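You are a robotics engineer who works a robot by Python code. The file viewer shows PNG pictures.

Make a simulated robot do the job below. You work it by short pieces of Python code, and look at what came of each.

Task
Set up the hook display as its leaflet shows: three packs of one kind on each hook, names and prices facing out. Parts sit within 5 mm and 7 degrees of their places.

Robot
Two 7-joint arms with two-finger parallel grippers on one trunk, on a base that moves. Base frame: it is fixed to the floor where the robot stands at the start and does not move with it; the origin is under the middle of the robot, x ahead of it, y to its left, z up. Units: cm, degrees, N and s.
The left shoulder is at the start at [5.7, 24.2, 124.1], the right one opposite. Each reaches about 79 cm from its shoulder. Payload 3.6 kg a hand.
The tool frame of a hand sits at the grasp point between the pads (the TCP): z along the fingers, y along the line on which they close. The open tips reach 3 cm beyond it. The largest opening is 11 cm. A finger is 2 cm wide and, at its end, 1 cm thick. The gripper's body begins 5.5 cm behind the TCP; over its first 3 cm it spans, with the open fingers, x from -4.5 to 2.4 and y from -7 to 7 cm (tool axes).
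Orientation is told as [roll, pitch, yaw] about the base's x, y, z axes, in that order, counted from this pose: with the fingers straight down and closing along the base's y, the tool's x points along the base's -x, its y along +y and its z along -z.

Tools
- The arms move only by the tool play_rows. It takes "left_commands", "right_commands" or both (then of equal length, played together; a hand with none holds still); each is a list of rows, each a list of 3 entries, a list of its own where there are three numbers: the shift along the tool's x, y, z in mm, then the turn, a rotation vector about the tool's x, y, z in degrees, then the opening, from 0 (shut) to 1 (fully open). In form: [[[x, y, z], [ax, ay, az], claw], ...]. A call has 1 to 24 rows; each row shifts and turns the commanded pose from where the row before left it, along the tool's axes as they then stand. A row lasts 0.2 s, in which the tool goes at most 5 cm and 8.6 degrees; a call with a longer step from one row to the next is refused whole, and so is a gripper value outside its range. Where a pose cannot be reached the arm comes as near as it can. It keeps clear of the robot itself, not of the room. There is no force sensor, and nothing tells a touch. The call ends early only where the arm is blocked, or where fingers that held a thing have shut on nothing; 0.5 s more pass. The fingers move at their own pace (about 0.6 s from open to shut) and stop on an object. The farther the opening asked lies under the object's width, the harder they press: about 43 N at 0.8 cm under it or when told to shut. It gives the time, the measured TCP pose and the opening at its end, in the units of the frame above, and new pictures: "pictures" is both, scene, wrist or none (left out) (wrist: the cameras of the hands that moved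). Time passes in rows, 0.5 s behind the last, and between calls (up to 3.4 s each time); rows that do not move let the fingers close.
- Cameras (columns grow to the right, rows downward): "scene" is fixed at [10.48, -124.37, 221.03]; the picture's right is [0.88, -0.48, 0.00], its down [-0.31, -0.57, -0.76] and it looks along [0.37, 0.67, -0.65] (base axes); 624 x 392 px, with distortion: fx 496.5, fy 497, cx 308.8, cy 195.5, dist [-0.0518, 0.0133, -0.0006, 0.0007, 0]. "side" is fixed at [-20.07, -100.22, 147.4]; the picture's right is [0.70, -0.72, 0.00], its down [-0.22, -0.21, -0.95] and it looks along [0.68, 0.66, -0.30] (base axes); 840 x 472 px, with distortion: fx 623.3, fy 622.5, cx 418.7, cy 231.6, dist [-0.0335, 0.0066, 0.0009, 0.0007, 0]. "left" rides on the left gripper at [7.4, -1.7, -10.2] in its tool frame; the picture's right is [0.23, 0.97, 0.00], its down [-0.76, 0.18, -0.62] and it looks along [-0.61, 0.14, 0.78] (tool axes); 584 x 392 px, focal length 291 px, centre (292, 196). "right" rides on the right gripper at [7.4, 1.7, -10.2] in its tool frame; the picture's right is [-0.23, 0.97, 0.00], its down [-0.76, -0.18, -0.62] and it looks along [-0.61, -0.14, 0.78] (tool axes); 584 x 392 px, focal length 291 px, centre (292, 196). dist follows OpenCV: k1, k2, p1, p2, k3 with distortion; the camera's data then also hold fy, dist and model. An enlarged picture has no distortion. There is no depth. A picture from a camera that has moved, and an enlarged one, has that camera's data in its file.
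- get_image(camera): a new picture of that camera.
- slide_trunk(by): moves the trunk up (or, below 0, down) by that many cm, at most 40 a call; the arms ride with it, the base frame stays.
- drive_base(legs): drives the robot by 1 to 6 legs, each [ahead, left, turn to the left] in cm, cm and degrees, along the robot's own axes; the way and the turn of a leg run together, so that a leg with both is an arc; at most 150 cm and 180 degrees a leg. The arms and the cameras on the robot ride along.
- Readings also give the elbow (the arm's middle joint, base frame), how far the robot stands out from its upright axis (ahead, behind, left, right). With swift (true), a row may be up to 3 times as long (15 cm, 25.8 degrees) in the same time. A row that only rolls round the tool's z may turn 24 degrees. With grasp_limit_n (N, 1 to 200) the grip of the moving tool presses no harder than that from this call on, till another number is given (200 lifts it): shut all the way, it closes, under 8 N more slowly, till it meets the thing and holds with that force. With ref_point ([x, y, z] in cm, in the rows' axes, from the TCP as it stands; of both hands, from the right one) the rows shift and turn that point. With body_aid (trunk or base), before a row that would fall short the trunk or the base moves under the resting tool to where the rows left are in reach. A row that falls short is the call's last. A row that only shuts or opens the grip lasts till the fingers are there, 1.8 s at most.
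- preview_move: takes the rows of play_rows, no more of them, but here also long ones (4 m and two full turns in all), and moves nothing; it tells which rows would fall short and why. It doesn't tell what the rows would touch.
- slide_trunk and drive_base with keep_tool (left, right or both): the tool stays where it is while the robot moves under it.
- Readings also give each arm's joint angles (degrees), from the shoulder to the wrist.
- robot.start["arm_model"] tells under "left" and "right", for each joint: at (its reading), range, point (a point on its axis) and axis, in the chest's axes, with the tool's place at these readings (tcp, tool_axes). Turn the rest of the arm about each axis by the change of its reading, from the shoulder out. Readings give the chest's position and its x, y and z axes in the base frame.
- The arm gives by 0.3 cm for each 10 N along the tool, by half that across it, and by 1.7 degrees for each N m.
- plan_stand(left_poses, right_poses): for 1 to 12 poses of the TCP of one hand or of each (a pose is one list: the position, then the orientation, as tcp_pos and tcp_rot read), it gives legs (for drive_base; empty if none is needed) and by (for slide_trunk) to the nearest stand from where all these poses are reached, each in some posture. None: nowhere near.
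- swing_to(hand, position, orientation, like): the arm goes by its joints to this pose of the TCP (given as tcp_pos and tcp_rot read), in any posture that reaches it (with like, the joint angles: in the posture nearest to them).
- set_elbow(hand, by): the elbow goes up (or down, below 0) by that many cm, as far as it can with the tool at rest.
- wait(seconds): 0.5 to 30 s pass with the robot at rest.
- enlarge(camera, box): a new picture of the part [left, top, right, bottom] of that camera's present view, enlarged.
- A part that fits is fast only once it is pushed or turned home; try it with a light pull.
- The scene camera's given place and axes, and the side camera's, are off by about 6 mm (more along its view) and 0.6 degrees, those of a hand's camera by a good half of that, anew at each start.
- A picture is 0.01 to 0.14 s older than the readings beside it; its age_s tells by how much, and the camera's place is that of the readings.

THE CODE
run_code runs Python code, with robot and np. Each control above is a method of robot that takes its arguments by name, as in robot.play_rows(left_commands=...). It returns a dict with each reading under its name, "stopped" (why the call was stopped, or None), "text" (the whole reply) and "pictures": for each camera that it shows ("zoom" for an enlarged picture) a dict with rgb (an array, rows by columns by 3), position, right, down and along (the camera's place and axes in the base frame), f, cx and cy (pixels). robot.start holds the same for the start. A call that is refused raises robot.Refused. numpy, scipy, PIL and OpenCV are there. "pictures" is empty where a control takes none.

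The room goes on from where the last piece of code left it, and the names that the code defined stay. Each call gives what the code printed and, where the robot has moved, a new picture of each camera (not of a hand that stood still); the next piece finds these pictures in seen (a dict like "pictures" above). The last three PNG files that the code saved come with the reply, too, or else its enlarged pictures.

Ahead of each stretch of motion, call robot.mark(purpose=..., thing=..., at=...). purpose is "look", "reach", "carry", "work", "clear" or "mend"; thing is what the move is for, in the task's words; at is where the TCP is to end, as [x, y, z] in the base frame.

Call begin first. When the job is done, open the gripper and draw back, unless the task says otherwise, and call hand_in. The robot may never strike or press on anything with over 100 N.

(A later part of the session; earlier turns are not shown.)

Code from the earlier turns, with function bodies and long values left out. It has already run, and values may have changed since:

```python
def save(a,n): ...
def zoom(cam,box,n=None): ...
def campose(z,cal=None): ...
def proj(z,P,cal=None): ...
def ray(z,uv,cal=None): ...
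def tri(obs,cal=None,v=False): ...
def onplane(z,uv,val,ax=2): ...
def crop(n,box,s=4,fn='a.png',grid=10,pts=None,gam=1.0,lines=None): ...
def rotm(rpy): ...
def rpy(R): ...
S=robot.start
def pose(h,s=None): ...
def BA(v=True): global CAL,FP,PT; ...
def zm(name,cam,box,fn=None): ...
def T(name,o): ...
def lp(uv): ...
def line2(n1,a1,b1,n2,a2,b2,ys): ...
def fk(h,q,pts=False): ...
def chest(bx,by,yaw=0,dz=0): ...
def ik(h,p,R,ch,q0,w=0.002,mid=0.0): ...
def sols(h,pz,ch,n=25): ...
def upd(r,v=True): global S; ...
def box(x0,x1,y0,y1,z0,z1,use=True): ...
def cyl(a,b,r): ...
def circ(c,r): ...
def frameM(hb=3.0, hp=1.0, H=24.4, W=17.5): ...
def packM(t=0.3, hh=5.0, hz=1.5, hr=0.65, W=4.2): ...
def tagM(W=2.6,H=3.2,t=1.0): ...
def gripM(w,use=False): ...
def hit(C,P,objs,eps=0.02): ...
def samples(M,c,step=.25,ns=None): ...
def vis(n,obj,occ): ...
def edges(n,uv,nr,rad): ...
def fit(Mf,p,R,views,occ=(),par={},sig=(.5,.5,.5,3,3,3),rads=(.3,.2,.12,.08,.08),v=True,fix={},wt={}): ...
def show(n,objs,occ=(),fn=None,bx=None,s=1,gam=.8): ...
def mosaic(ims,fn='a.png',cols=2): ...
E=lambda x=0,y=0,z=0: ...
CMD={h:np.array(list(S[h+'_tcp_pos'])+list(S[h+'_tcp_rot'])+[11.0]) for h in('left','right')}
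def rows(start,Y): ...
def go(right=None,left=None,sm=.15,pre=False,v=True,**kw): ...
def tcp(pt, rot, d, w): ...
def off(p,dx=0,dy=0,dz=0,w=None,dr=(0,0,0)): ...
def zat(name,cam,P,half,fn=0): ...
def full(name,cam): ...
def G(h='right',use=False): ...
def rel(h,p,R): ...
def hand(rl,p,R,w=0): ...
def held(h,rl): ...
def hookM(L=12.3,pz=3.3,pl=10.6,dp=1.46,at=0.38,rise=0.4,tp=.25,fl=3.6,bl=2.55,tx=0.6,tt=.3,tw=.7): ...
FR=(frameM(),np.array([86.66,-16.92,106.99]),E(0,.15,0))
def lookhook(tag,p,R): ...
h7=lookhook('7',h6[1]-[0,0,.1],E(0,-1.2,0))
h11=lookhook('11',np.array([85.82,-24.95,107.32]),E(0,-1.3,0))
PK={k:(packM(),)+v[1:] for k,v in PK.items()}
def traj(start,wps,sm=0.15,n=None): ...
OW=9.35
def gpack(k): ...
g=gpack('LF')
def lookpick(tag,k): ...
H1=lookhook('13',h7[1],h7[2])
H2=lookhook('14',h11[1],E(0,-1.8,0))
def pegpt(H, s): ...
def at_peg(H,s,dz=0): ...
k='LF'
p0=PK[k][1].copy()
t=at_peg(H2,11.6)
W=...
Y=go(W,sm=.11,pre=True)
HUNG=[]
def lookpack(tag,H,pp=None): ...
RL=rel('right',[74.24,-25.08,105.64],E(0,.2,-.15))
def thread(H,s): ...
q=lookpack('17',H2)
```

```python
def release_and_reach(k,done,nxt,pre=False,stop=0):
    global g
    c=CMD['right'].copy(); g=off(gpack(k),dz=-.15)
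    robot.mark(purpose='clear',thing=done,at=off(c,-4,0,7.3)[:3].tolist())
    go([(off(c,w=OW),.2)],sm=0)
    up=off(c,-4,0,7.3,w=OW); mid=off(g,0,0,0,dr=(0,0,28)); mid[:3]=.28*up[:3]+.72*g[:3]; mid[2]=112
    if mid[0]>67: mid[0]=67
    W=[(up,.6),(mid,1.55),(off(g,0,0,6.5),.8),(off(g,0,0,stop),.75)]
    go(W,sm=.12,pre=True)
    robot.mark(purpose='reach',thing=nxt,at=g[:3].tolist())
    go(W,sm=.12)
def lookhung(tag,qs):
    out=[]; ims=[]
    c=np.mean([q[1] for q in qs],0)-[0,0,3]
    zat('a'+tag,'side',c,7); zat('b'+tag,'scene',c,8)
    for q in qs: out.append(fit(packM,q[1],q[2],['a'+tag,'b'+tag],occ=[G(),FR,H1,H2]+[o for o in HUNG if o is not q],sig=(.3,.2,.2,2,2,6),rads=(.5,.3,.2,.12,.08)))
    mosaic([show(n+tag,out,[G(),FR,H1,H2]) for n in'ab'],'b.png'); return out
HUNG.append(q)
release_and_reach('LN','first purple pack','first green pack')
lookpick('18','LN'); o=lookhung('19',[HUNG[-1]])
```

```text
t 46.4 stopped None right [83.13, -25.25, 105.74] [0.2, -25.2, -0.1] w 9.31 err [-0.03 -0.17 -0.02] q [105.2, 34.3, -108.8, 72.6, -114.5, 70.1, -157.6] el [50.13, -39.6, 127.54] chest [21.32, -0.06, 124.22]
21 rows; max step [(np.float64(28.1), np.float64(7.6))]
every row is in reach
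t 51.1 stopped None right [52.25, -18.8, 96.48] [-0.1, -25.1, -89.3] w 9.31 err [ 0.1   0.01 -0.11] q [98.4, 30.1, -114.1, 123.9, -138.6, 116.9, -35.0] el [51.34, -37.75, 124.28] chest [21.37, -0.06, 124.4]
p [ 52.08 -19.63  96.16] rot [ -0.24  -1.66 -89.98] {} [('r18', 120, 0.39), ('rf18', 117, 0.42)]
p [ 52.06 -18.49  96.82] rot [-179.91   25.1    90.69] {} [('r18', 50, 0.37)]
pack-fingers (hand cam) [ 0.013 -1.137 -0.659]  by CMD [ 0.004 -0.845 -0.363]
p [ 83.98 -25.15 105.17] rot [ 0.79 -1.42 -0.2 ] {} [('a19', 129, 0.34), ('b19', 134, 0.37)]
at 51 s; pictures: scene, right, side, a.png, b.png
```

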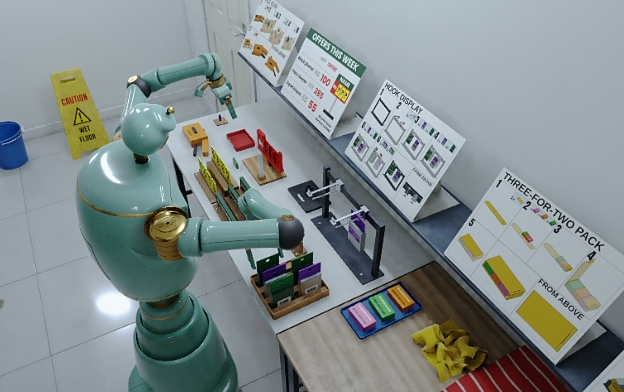

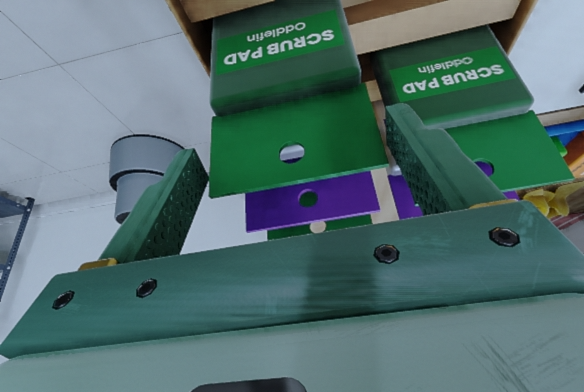

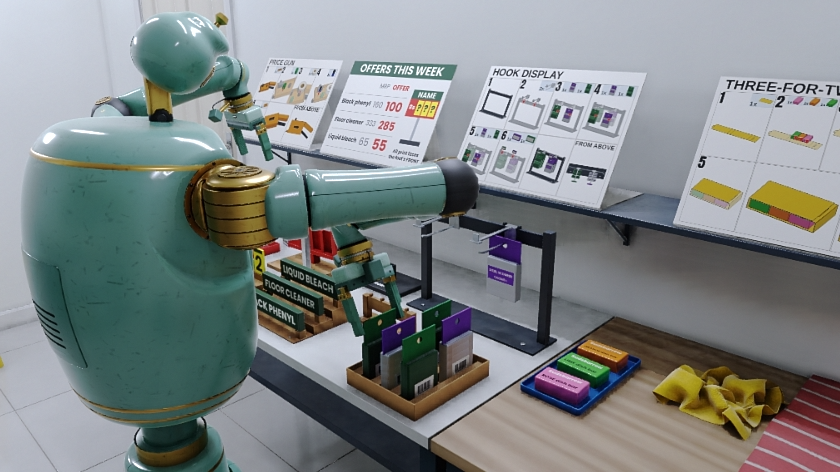

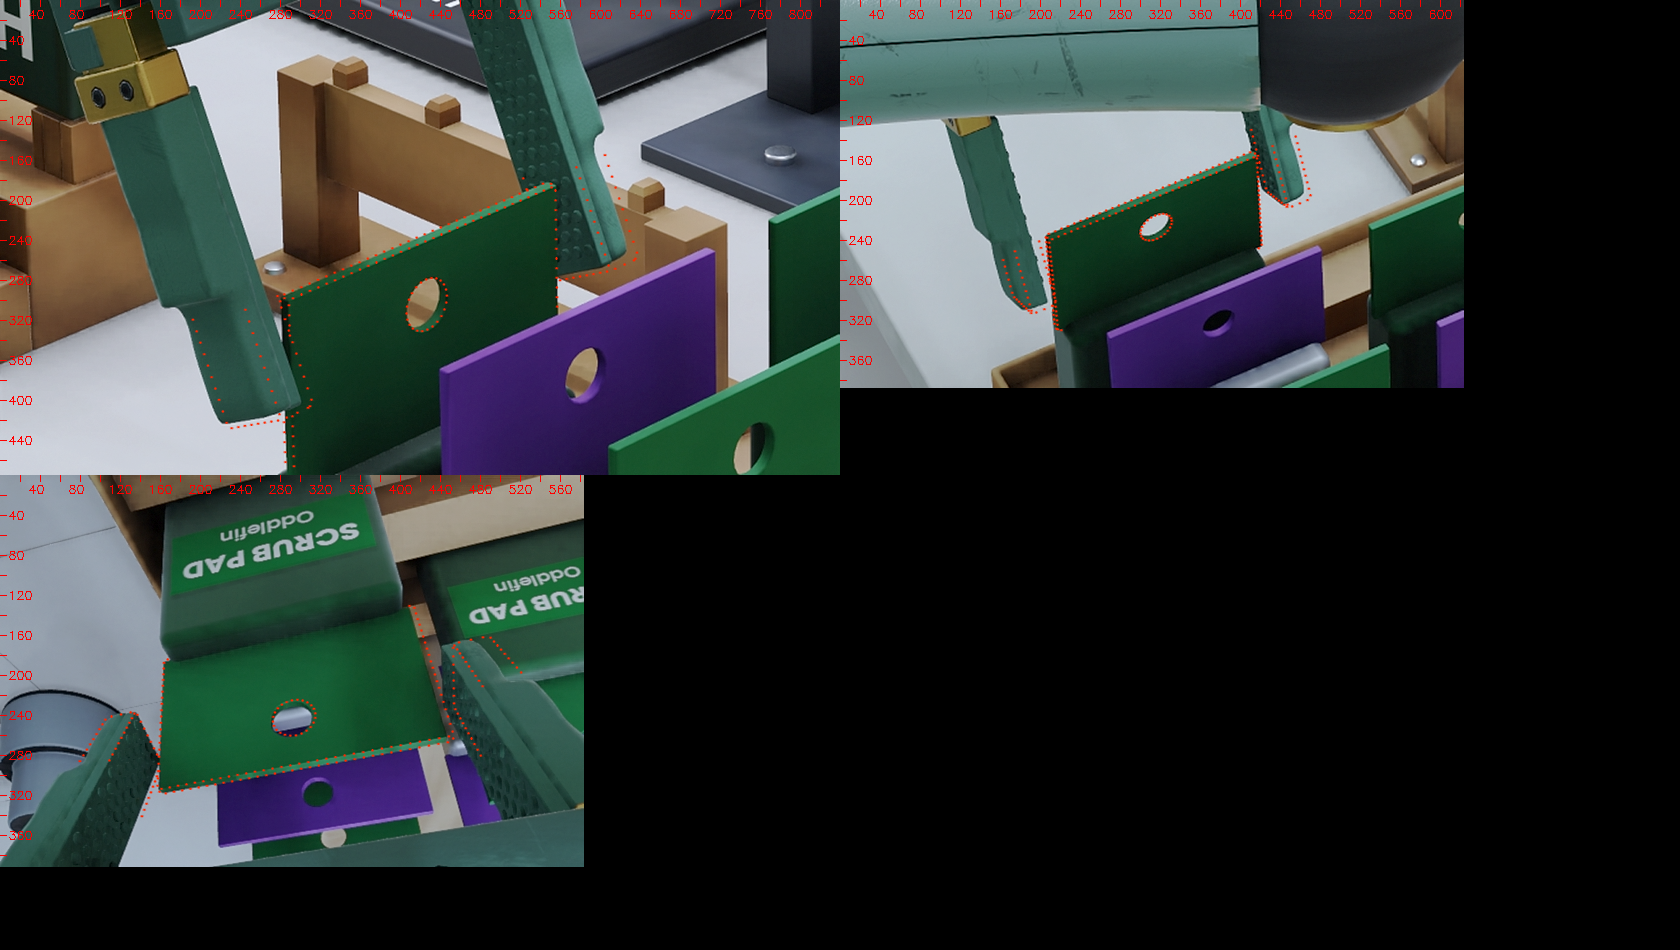

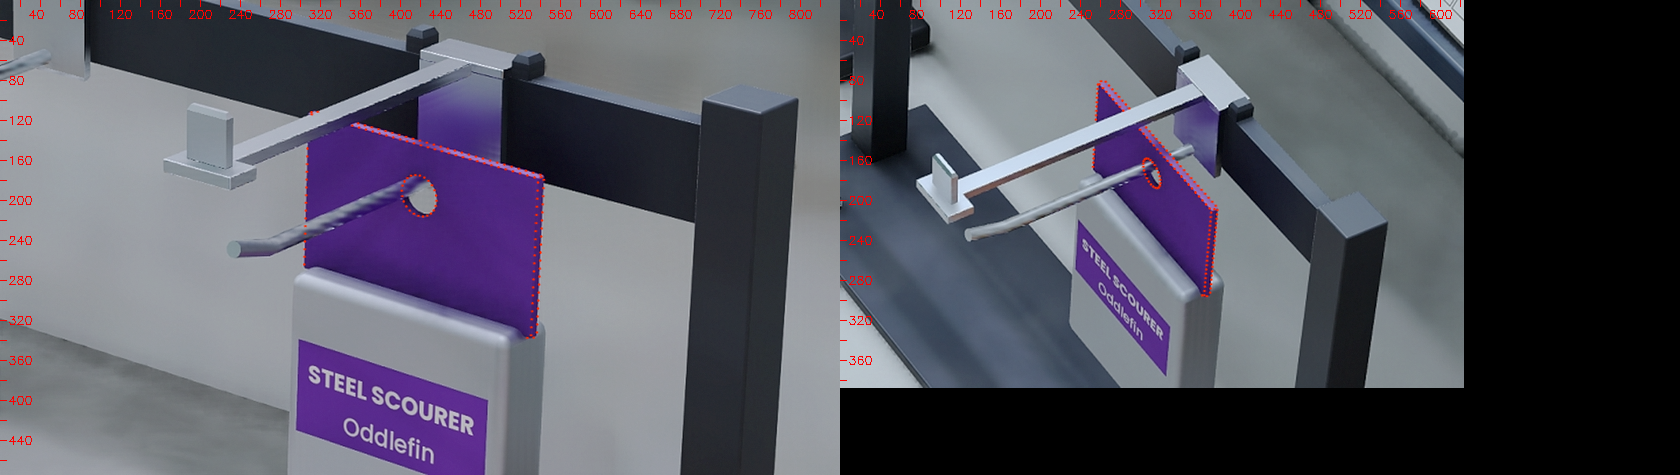

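```python
HUNG[-1]=o[0]
def grip_carry(k,H,s,name,via):
    global RL
    go([(off(CMD['right'],w=0),.2)],sm=0,grasp_limit_n=20)
    assert 8.0<S['right_width']<8.6
    p0=PK[k][1].copy(); RL=rel('right',p0-[0,0,.08],E(0,0,-89.7)); t=at_peg(H,11.6)
    W=[(hand(RL,p0+[0,0,3.8],E(0,0,-89.7)),.5)]+[(hand(RL,p,E(0,0,a)),d) for p,a,d in via(p0,t)]+[(hand(RL,t,E()),.5)]
    go(W,sm=.11,pre=True)
    robot.mark(purpose='carry',thing=name,at=hand(RL,at_peg(H,s,-.33),E())[:3].tolist())
    go(W,sm=.11); del PK[k]
grip_carry('LN',H1,1.85,'first green pack',lambda p0,t:[([53,-18,105.5],-89,.55),([61,-11.5,106.3],-45,1.1),([69.8,t[1],t[2]],0,1.15)])
q=lookpack('20',H1)
```

```text
t 52.3 stopped None right [52.28, -18.83, 96.5] [0.0, -25.2, -89.6] w 8.33 err [ 0.13 -0.02 -0.09] q [98.4, 30.2, -114.0, 123.7, -138.4, 116.9, -34.9] el [51.75, -37.86, 124.1] chest [21.37, -0.05, 124.4]
21 rows; max step [(np.float64(20.2), np.float64(7.8))]
every row is in reach
t 56.9 stopped None right [73.55, -8.81, 106.07] [-0.1, -25.2, 0.2] w 8.33 err [ 0.1   0.04 -0.06] q [110.7, 22.5, -110.7, 95.0, -125.0, 78.9, -125.6] el [52.27, -33.67, 130.71] chest [21.39, -0.03, 124.03]
fixed pack p [ 74.46  -8.79 105.77] rot [-0.27  0.46 -0.46] {} [('a20', 91, 0.28), ('b20', 6, 0.22)]
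hand  pack p [ 74.41  -8.88 105.69] rot [-0.13 -0.91 -0.15] {} [('r20', 113, 0.32), ('rf20', 113, 0.39)]
hand  hook p [ 86.04  -9.   107.13] rot [-0.28 -1.79 -0.31] {} [('r20', 65, 0.44), ('rf20', 60, 0.73)]
expected [ 74.3   -8.85 105.69] hole [ 74.45  -8.79 104.18] peg there [ 75.3   -8.85 104.1 ] hand cam: hole-peg [-1.1   0.08  0.2 ]
at 57 s; pictures: scene, right, side, a.png
```

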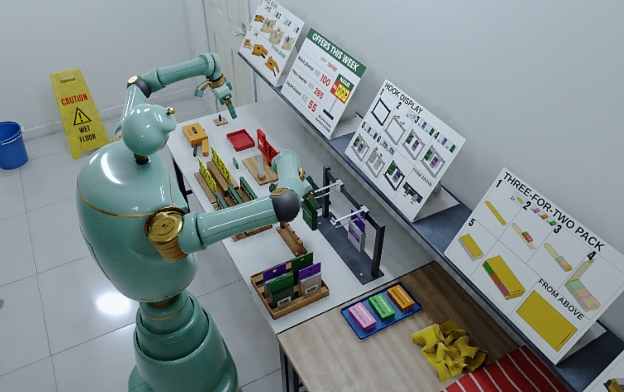

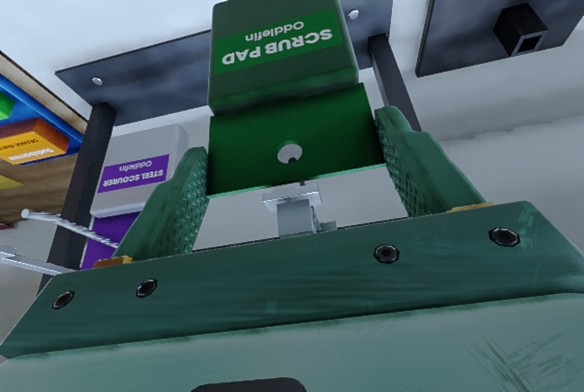

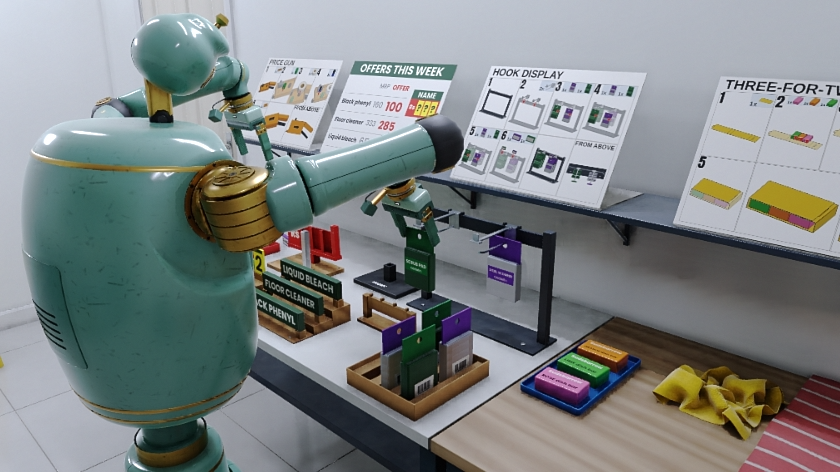

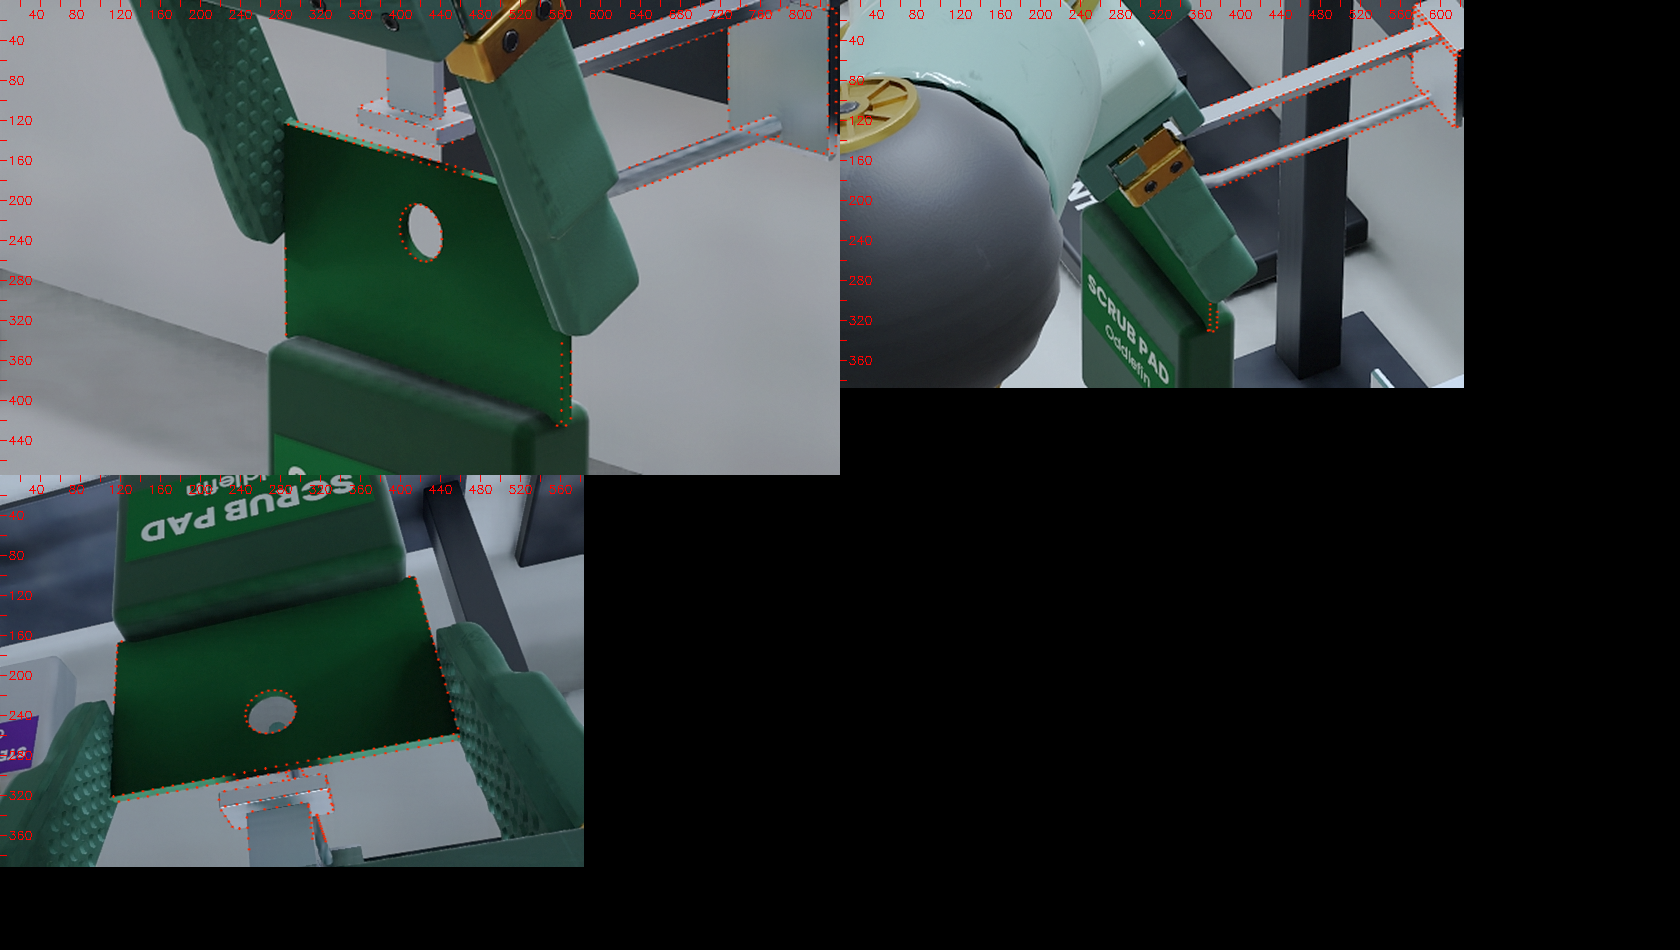

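```python
RL=rel('right',[74.44,-8.79,105.78],E(0,.1,-.2))
go(thread(H1,1.9),sm=.08)
q=lookpack('21',H1)
```

```text
t 59.5 stopped None right [83.04, -9.04, 105.68] [-0.2, -25.0, 0.4] w 8.33 err [ 0.02 -0.08  0.1 ] q [104.8, 12.6, -109.0, 64.4, -116.2, 74.4, -145.6] el [54.07, -28.28, 127.7] chest [21.38, -0.06, 124.03]
fixed pack p [ 83.84  -8.97 105.33] rot [-0.06 -0.02  0.13] {} [('a21', 84, 0.31), ('b21', 10, 0.71)]
hand  pack p [ 83.92  -9.01 105.21] rot [-0.24 -0.86  0.12] {} [('r21', 101, 0.32), ('rf21', 100, 0.47)]
hand  hook p [ 85.84  -8.95 107.19] rot [-0.22 -1.94 -0.04] {} [('r21', 173, 0.35), ('rf21', 177, 0.37)]
expected [ 84.01  -8.9  105.23] hole [ 83.84  -8.97 103.74] peg there [ 83.84  -8.9  103.97] hand cam: hole-peg [ 0.06 -0.06 -0.2 ]
at 60 s; pictures: scene, right, side, a.png
```

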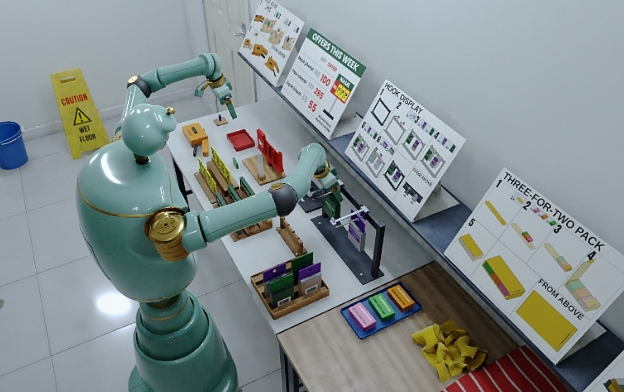

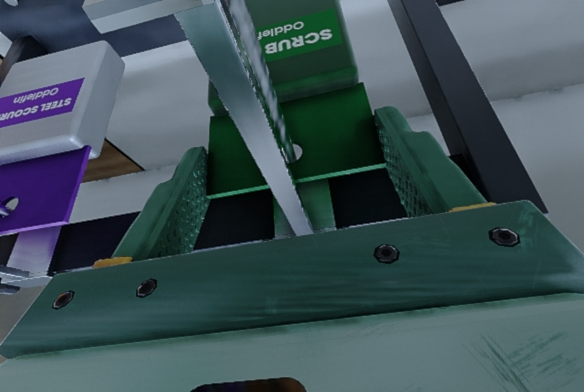

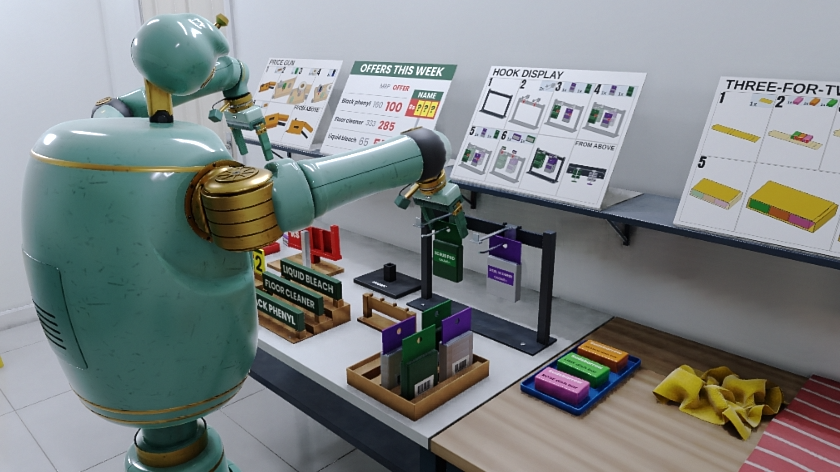

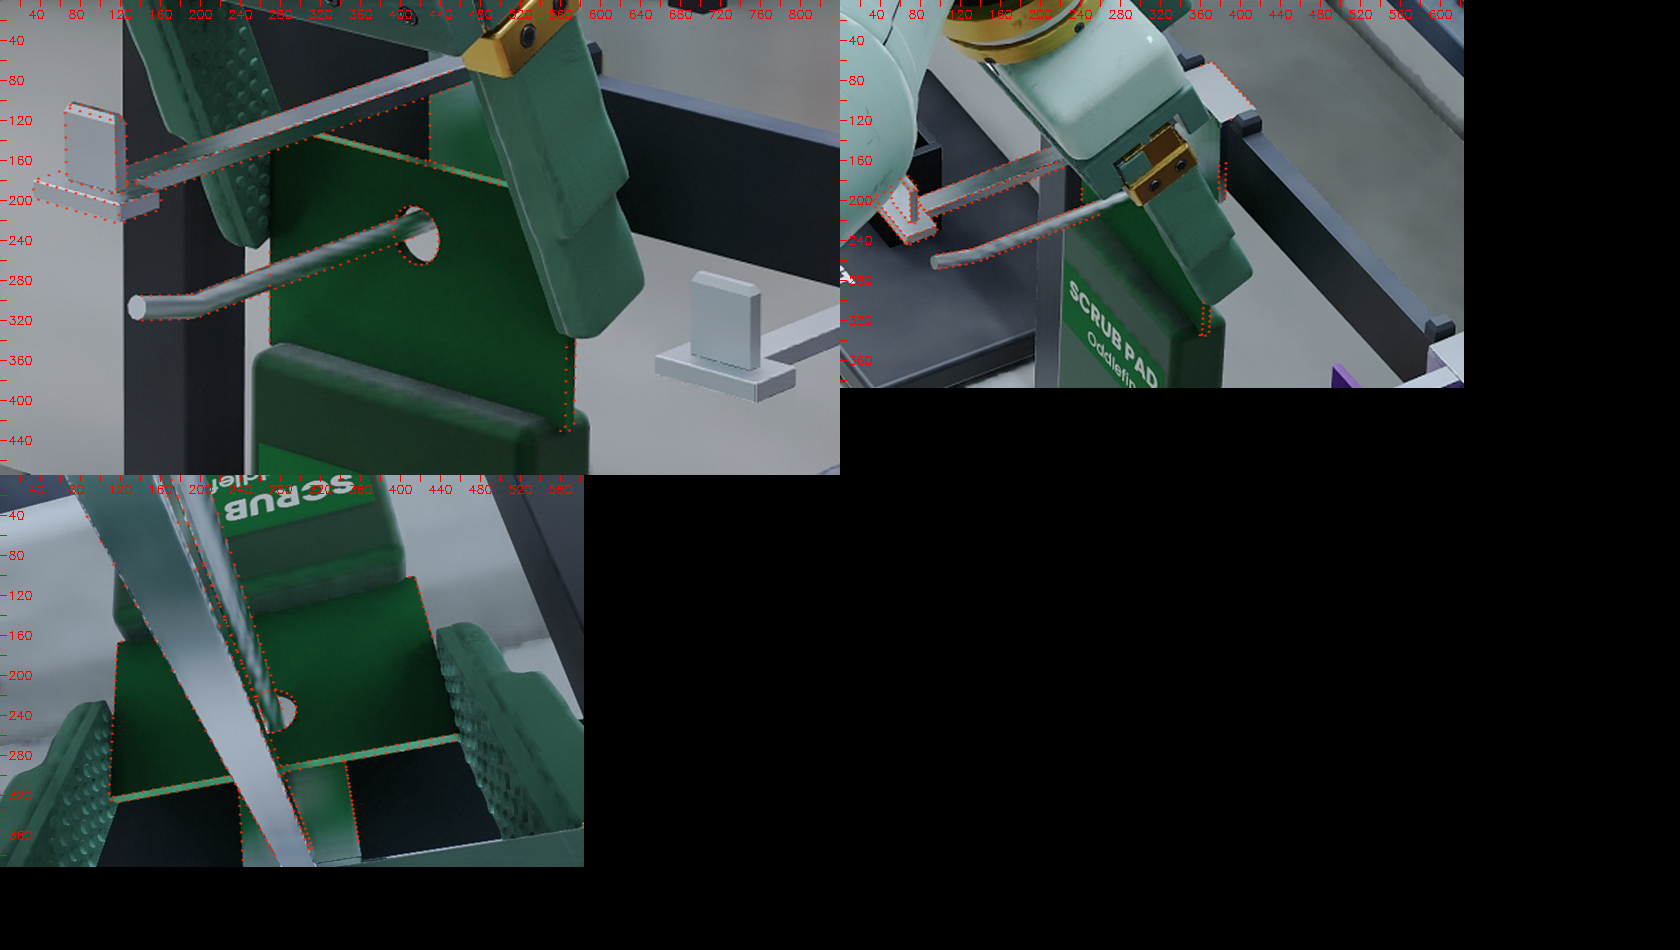

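```python
go([(off(CMD['right'],.12,.04,-.12),.2)],sm=0)
HUNG.append(q)
release_and_reach('MN','first green pack','second purple pack',stop=3.6)
q,f=lookpick('22','MN'); o=lookhung('23',[HUNG[-1]])
```

```text
t 60.2 stopped None right [82.98, -8.94, 105.53] [-0.2, -25.1, 0.5] w 8.33 err [-0.16 -0.02  0.07] q [104.7, 12.6, -109.0, 64.3, -116.3, 74.2, -145.6] el [54.04, -28.48, 127.71] chest [21.37, -0.04, 124.03]
t 60.7 stopped None right [83.11, -9.02, 105.45] [-0.2, -25.1, 0.5] w 9.32 err [-0.03 -0.1  -0.01] q [104.6, 12.7, -109.1, 64.3, -116.3, 74.1, -145.6] el [54.06, -28.58, 127.68] chest [21.39, -0.05, 124.03]
21 rows; max step [(np.float64(29.5), np.float64(7.6))]
every row is in reach
t 65.4 stopped None right [52.12, -24.2, 100.2] [0.0, -25.0, -89.6] w 9.32 err [-0.05 -0.19  0.  ] q [108.4, 40.8, -118.0, 130.0, -134.7, 115.0, -40.7] el [47.71, -42.64, 128.17] chest [21.35, 0.11, 124.17]
p [ 52.07 -24.9   96.09] rot [  0.05  -0.6  -89.5 ] {} [('r22', 131, 0.37), ('rf22', 132, 0.4)]
p [ 52.08 -24.03 100.25] rot [-179.97   25.     90.42] {} [('r22', 75, 0.69)]
pack-fingers (hand cam) [-0.009 -0.869 -4.165]  by CMD [ 0.004 -0.845 -3.963]
p [ 83.93  -8.91 105.17] rot [ 0.32 -1.34  0.25] {} [('a23', 129, 0.36), ('b23', 131, 0.35)]
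at 65 s; pictures: scene, right, side, a.png, b.png
```

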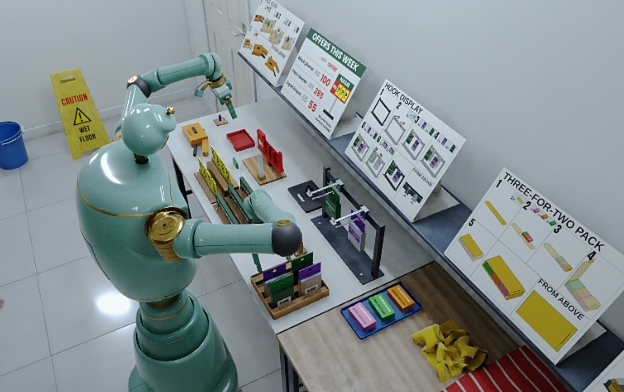

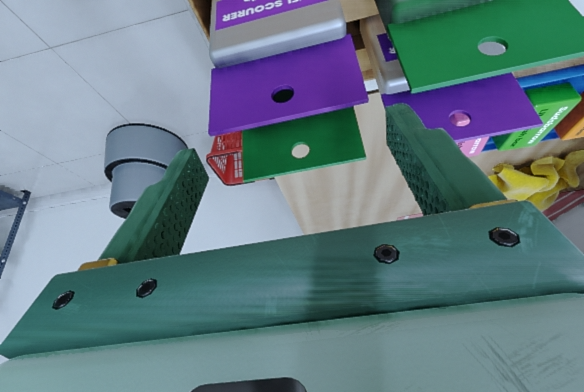

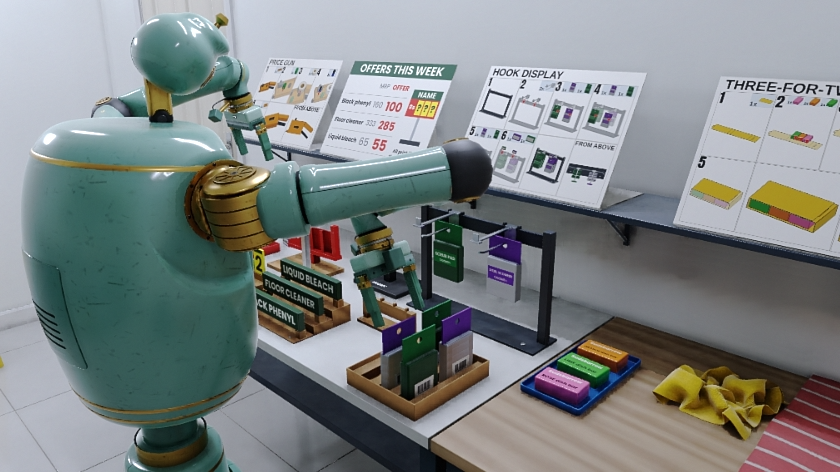

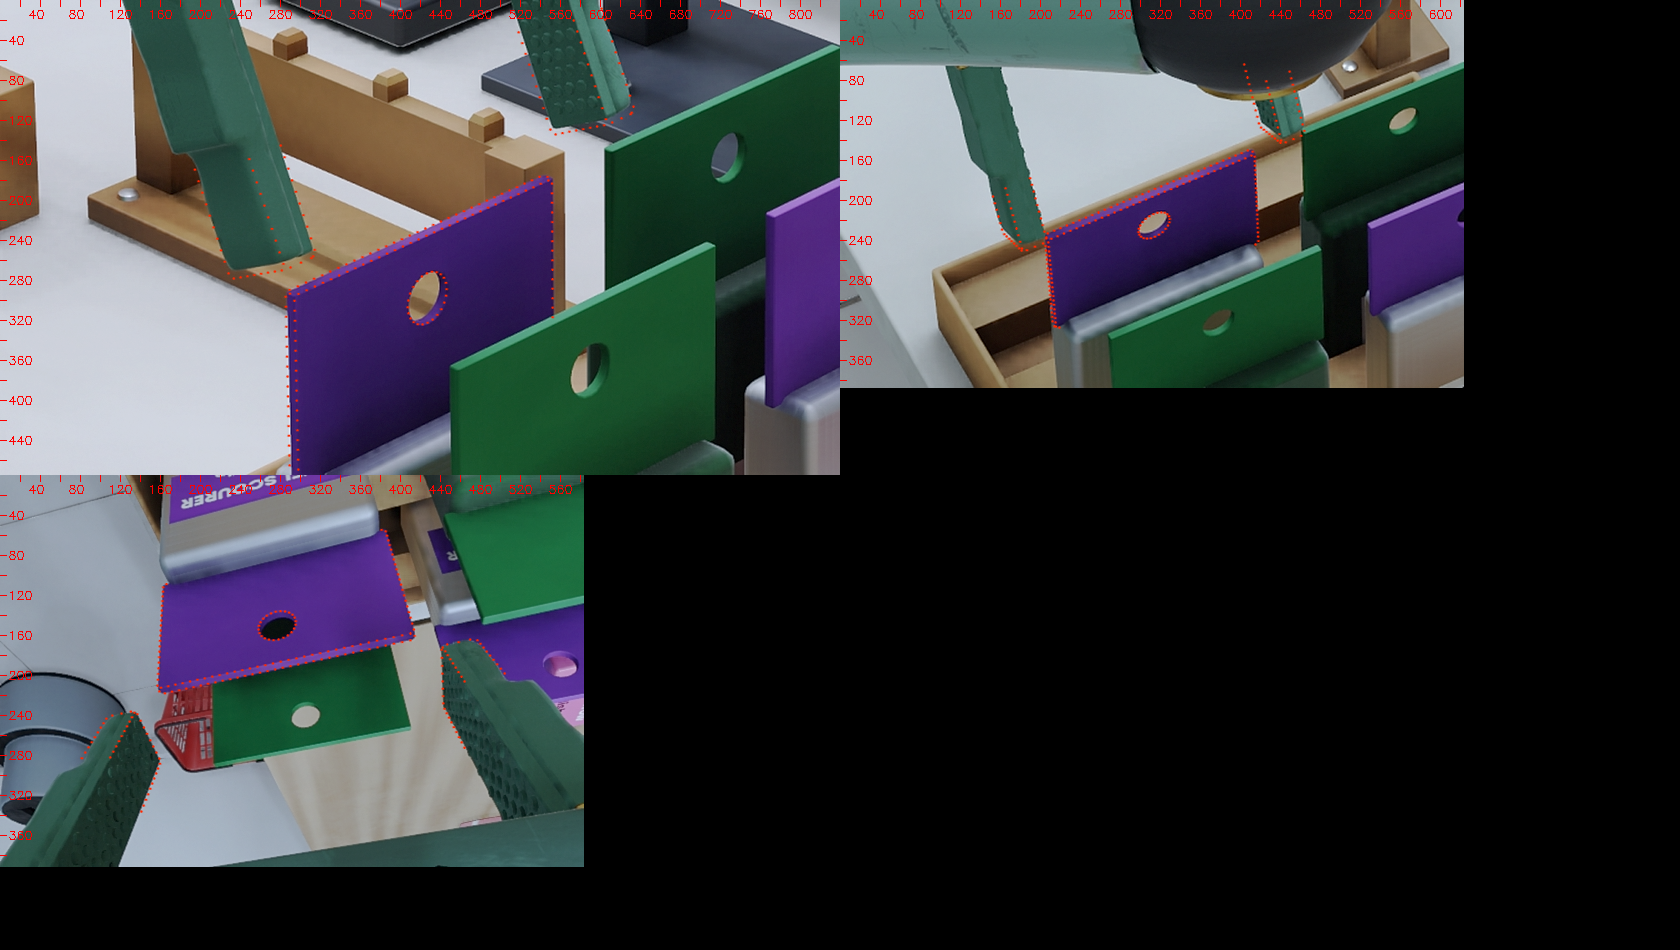

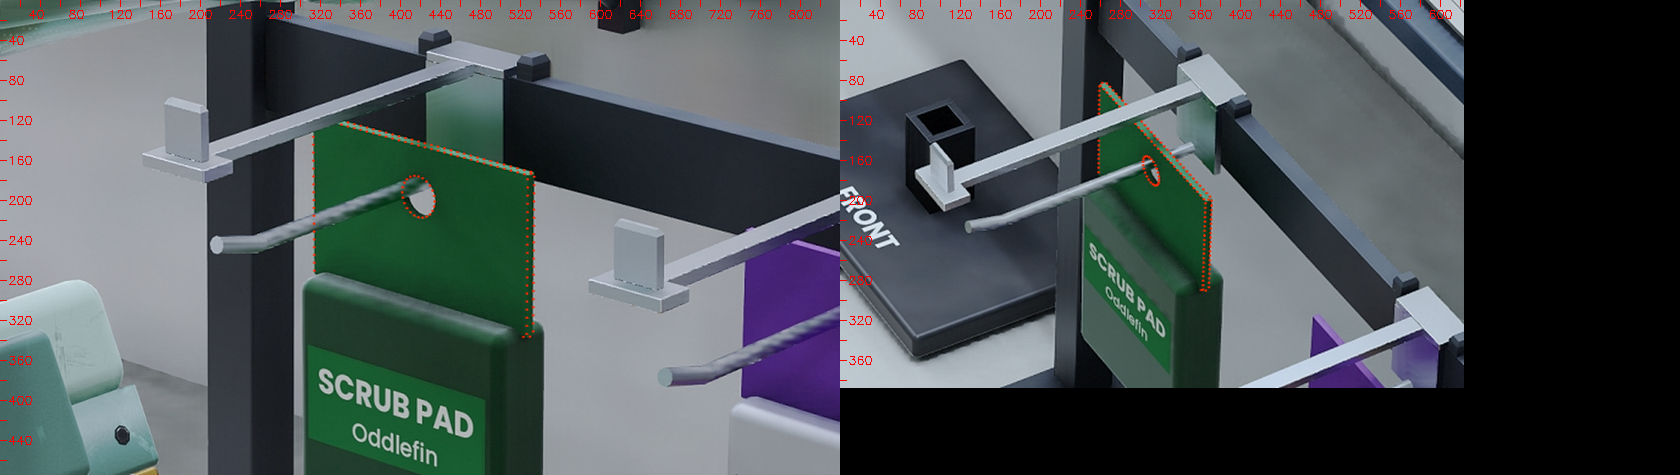

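```python
HUNG[-1]=o[0]
go([(g,.55)],sm=.09)
grip_carry('MN',H2,4.65,'second purple pack',lambda p0,t:[(p0+[0,0,15.6],-89.7,.75),([61.5,-25,112.3],-45,1.1),([70.3,t[1],111.3],0,1.1),([70.8,t[1],t[2]],0,.55)])
q=lookpack('24',H2)
```

```text
t 66.6 stopped None right [52.21, -24.01, 96.66] [-0.1, -25.0, -89.6] w 9.32 err [0.04 0.   0.06] q [103.3, 39.5, -120.1, 127.9, -138.5, 111.7, -37.6] el [48.73, -42.44, 125.82] chest [21.34, 0.1, 124.17]
t 67.9 stopped None right [52.19, -24.03, 96.71] [-0.2, -25.0, -89.5] w 8.31 err [ 0.02 -0.02  0.11] q [103.3, 39.5, -120.1, 127.8, -138.4, 111.7, -37.8] el [49.13, -42.12, 126.02] chest [21.35, 0.11, 124.17]
24 rows; max step [(np.float64(31.1), np.float64(8.2))]
every row is in reach
t 73.1 stopped None right [73.22, -25.11, 106.27] [-0.2, -25.0, 0.2] w 8.3 err [-0.18 -0.04  0.1 ] q [114.4, 46.6, -116.1, 102.6, -122.4, 72.2, -140.1] el [45.71, -45.27, 130.19] chest [21.37, -0.1, 124.4]
fixed pack p [ 74.15 -25.   105.83] rot [-0.19  0.19 -0.03] {} [('a24', 96, 0.3), ('b24', 10, 0.38)]
hand  pack p [ 73.99 -25.01 105.85] rot [-0.7  -0.33  2.31] {} [('r24', 103, 0.93), ('rf24', 99, 0.48)]
hand  hook p [ 85.73 -25.05 107.18] rot [ 0.3  -1.64 -0.32] {} [('r24', 73, 0.37), ('rf24', 74, 0.4)]
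expected [ 74.24 -25.07 105.73] hole [ 74.14 -25.   104.24] peg there [ 75.24 -25.07 104.14] hand cam: hole-peg [-1.23 -0.05  0.28]
at 73 s; pictures: scene, right, side, a.png
```

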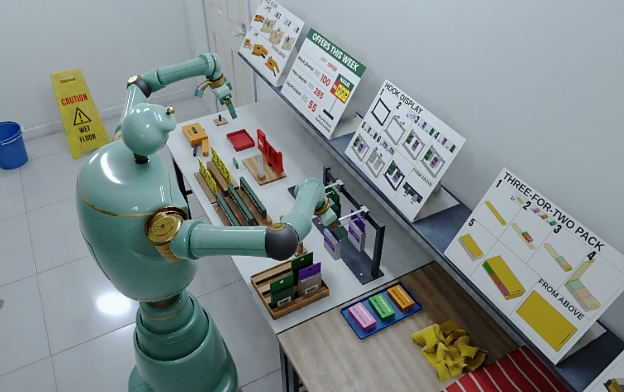

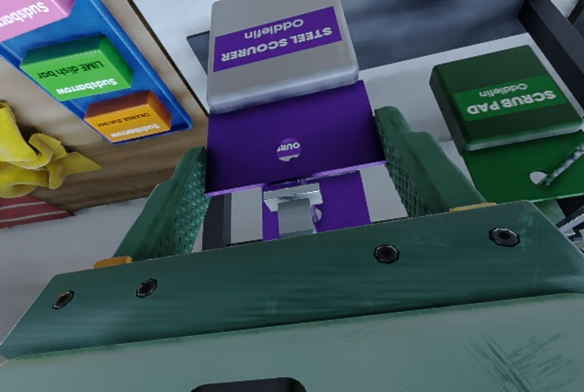

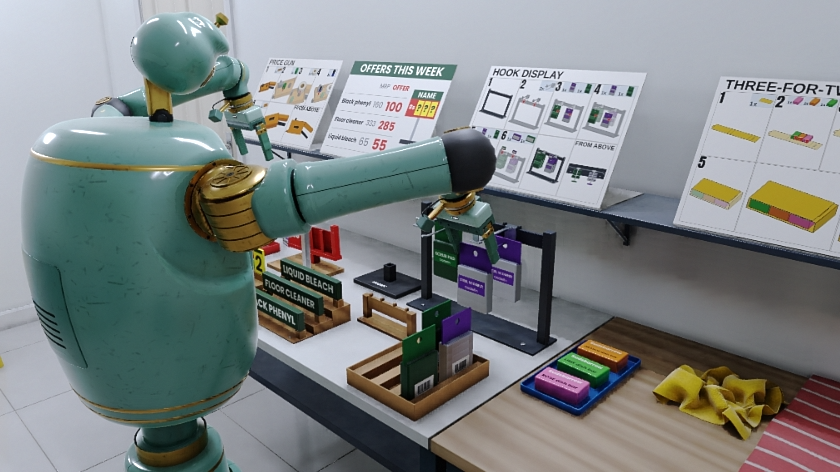

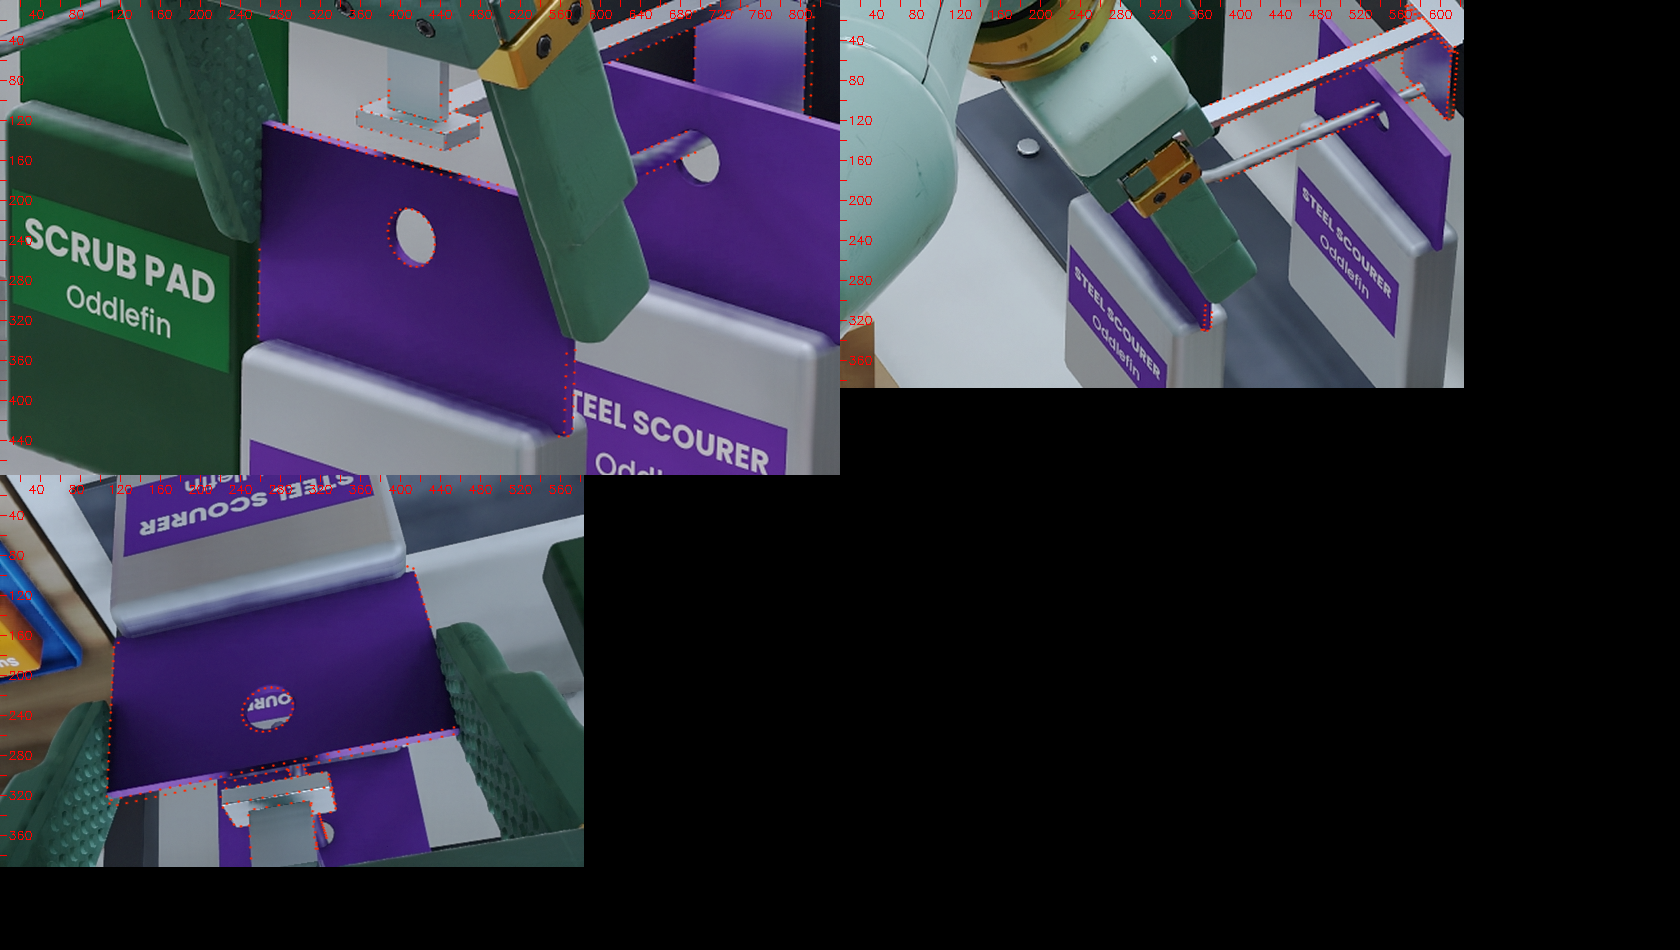

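```python
RL=rel('right',[74.14,-25.02,105.84],E(0,.1,0))
go(thread(H2,4.65),sm=.08)
q=lookpack('25',H2)
```

```text
t 75.3 stopped None right [80.39, -25.04, 105.52] [0.2, -25.2, 0.0] w 8.3 err [-0.07  0.09  0.03] q [108.9, 37.7, -113.4, 82.0, -114.9, 68.4, -150.9] el [48.93, -41.32, 128.59] chest [21.36, -0.09, 124.4]
fixed pack p [ 81.2  -25.01 105.21] rot [ 0.18 -0.33 -0.21] {} [('a25', 81, 0.31), ('b25', 10, 0.61)]
hand  pack p [ 80.97 -25.27 105.34] rot [ 0.23  0.04 -0.16] {} [('r25', 64, 0.59), ('rf25', 63, 0.39)]
hand  hook p [ 85.52 -25.08 107.97] rot [-2.23 -3.96  0.2 ] {} [('r25', 145, 1.28), ('rf25', 137, 0.64)]
expected [ 81.2  -25.08 105.17] hole [ 81.21 -25.01 103.62] peg there [ 81.15 -25.08 103.9 ] hand cam: hole-peg [-0.09 -0.05 -0.6 ]
at 75 s; pictures: scene, right, side, a.png
```

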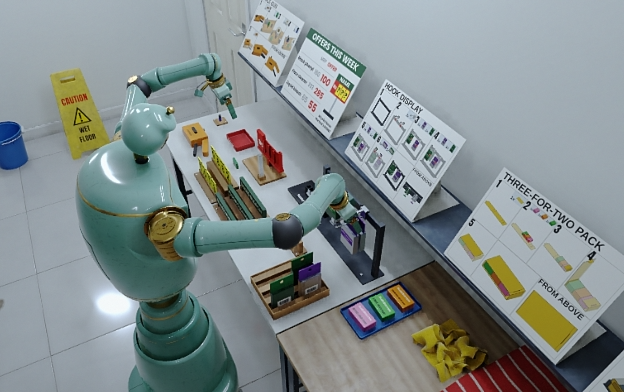

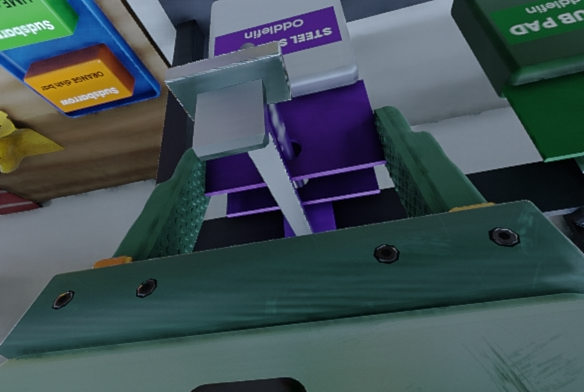

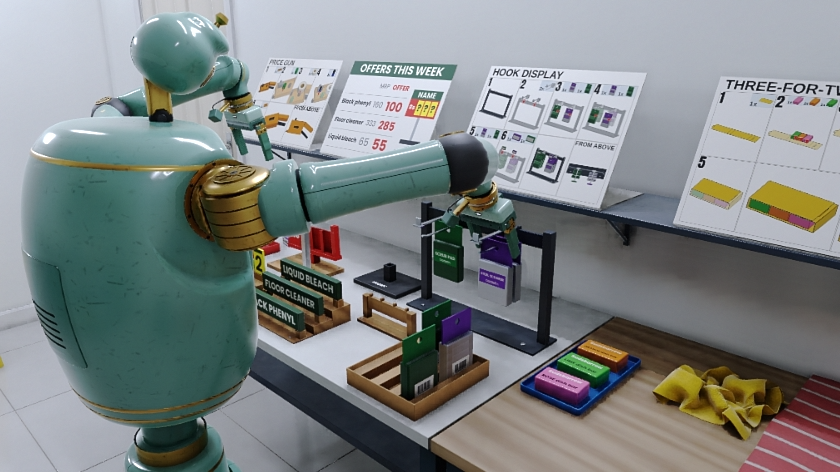

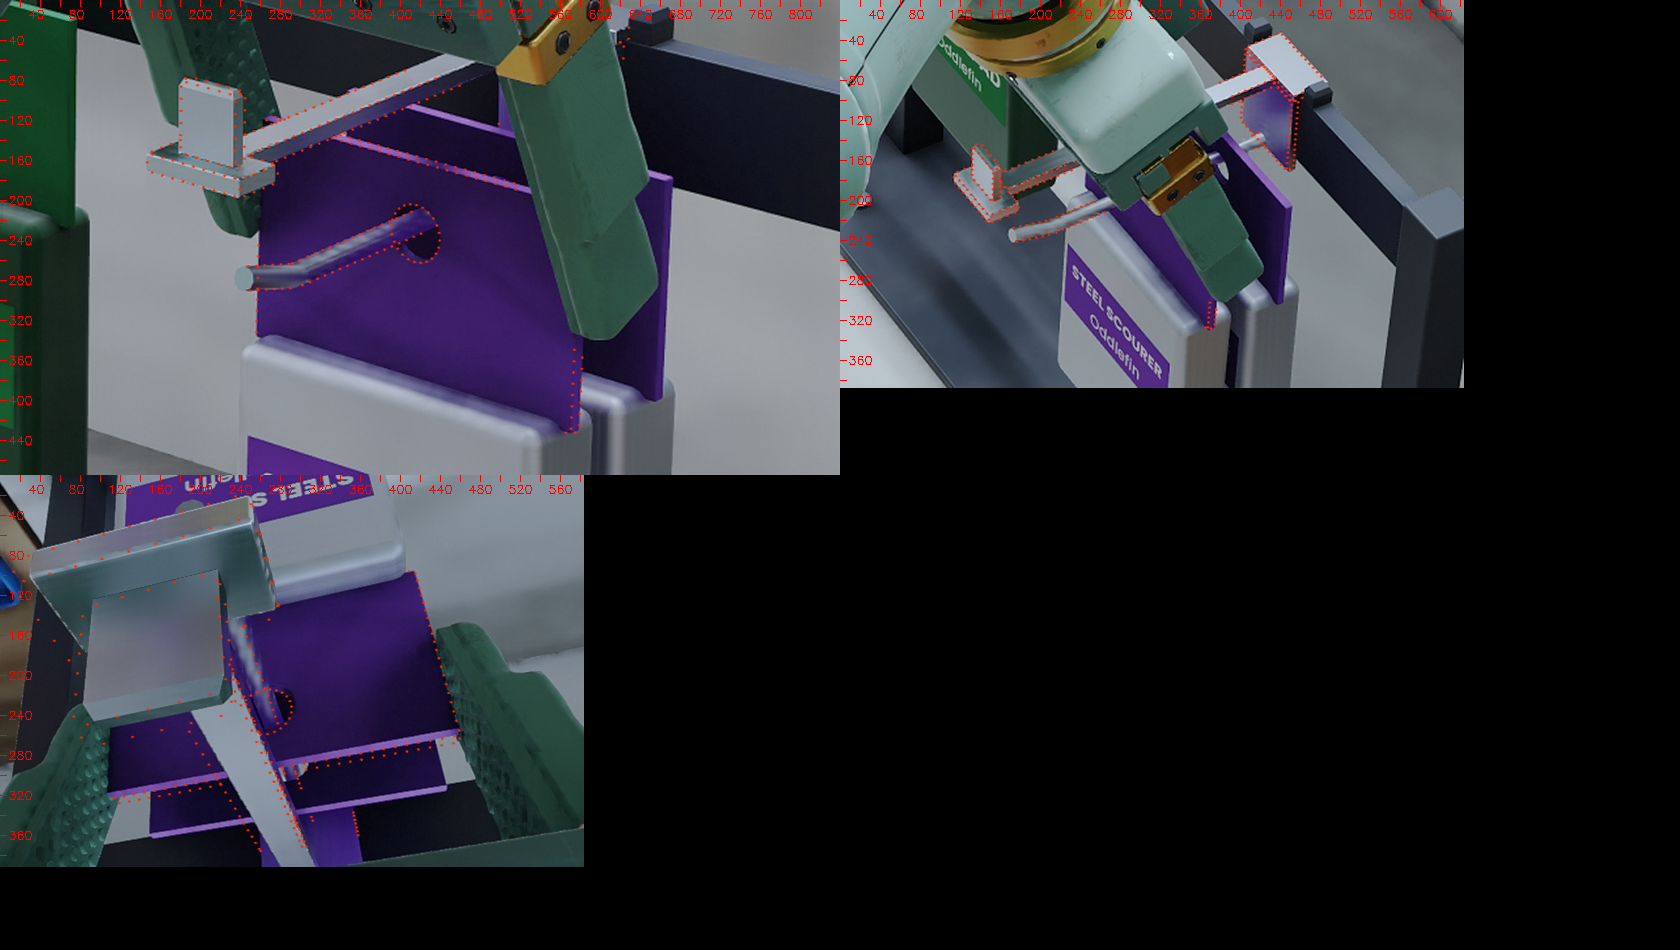

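```python
HUNG.append(q)
release_and_reach('MF','second purple pack','second green pack')
_,f=lookpick('26','MF'); o=lookhung('27',[HUNG[0],HUNG[-1]])
```

```text
t 75.8 stopped None right [80.49, -25.12, 105.54] [0.2, -25.1, 0.0] w 9.31 err [0.03 0.01 0.05] q [108.8, 37.6, -113.3, 81.7, -114.9, 68.3, -151.0] el [48.98, -41.49, 128.81] chest [21.36, -0.09, 124.4]
21 rows; max step [(np.float64(25.9), np.float64(7.6))]
every row is in reach
t 80.5 stopped None right [62.45, -24.03, 96.54] [0.1, -25.1, -89.7] w 9.31 err [-0.12 -0.05 -0.07] q [103.7, 33.3, -119.5, 104.8, -132.2, 106.2, -52.2] el [50.59, -39.19, 126.36] chest [21.36, -0.11, 124.4]
p [ 62.55 -24.95  96.19] rot [ -0.24  -0.53 -90.4 ] {} [('r26', 91, 0.37), ('rf26', 87, 0.37)]
p [ 62.36 -24.11  96.55] rot [179.9   25.1   90.29] {} [('r26', 76, 0.69)]
pack-fingers (hand cam) [ 0.194 -0.839 -0.361]  by CMD [ 0.004 -0.845 -0.363]
p [ 83.97 -25.16 105.18] rot [ 0.71 -1.36 -0.24] {} [('a27', 100, 0.37), ('b27', 127, 0.36)]
p [ 81.19 -25.05 105.1 ] rot [ 0.24 -1.11 -0.21] {} [('a27', 119, 0.35), ('b27', 125, 0.38)]
at 81 s; pictures: scene, right, side, a.png, b.png
```

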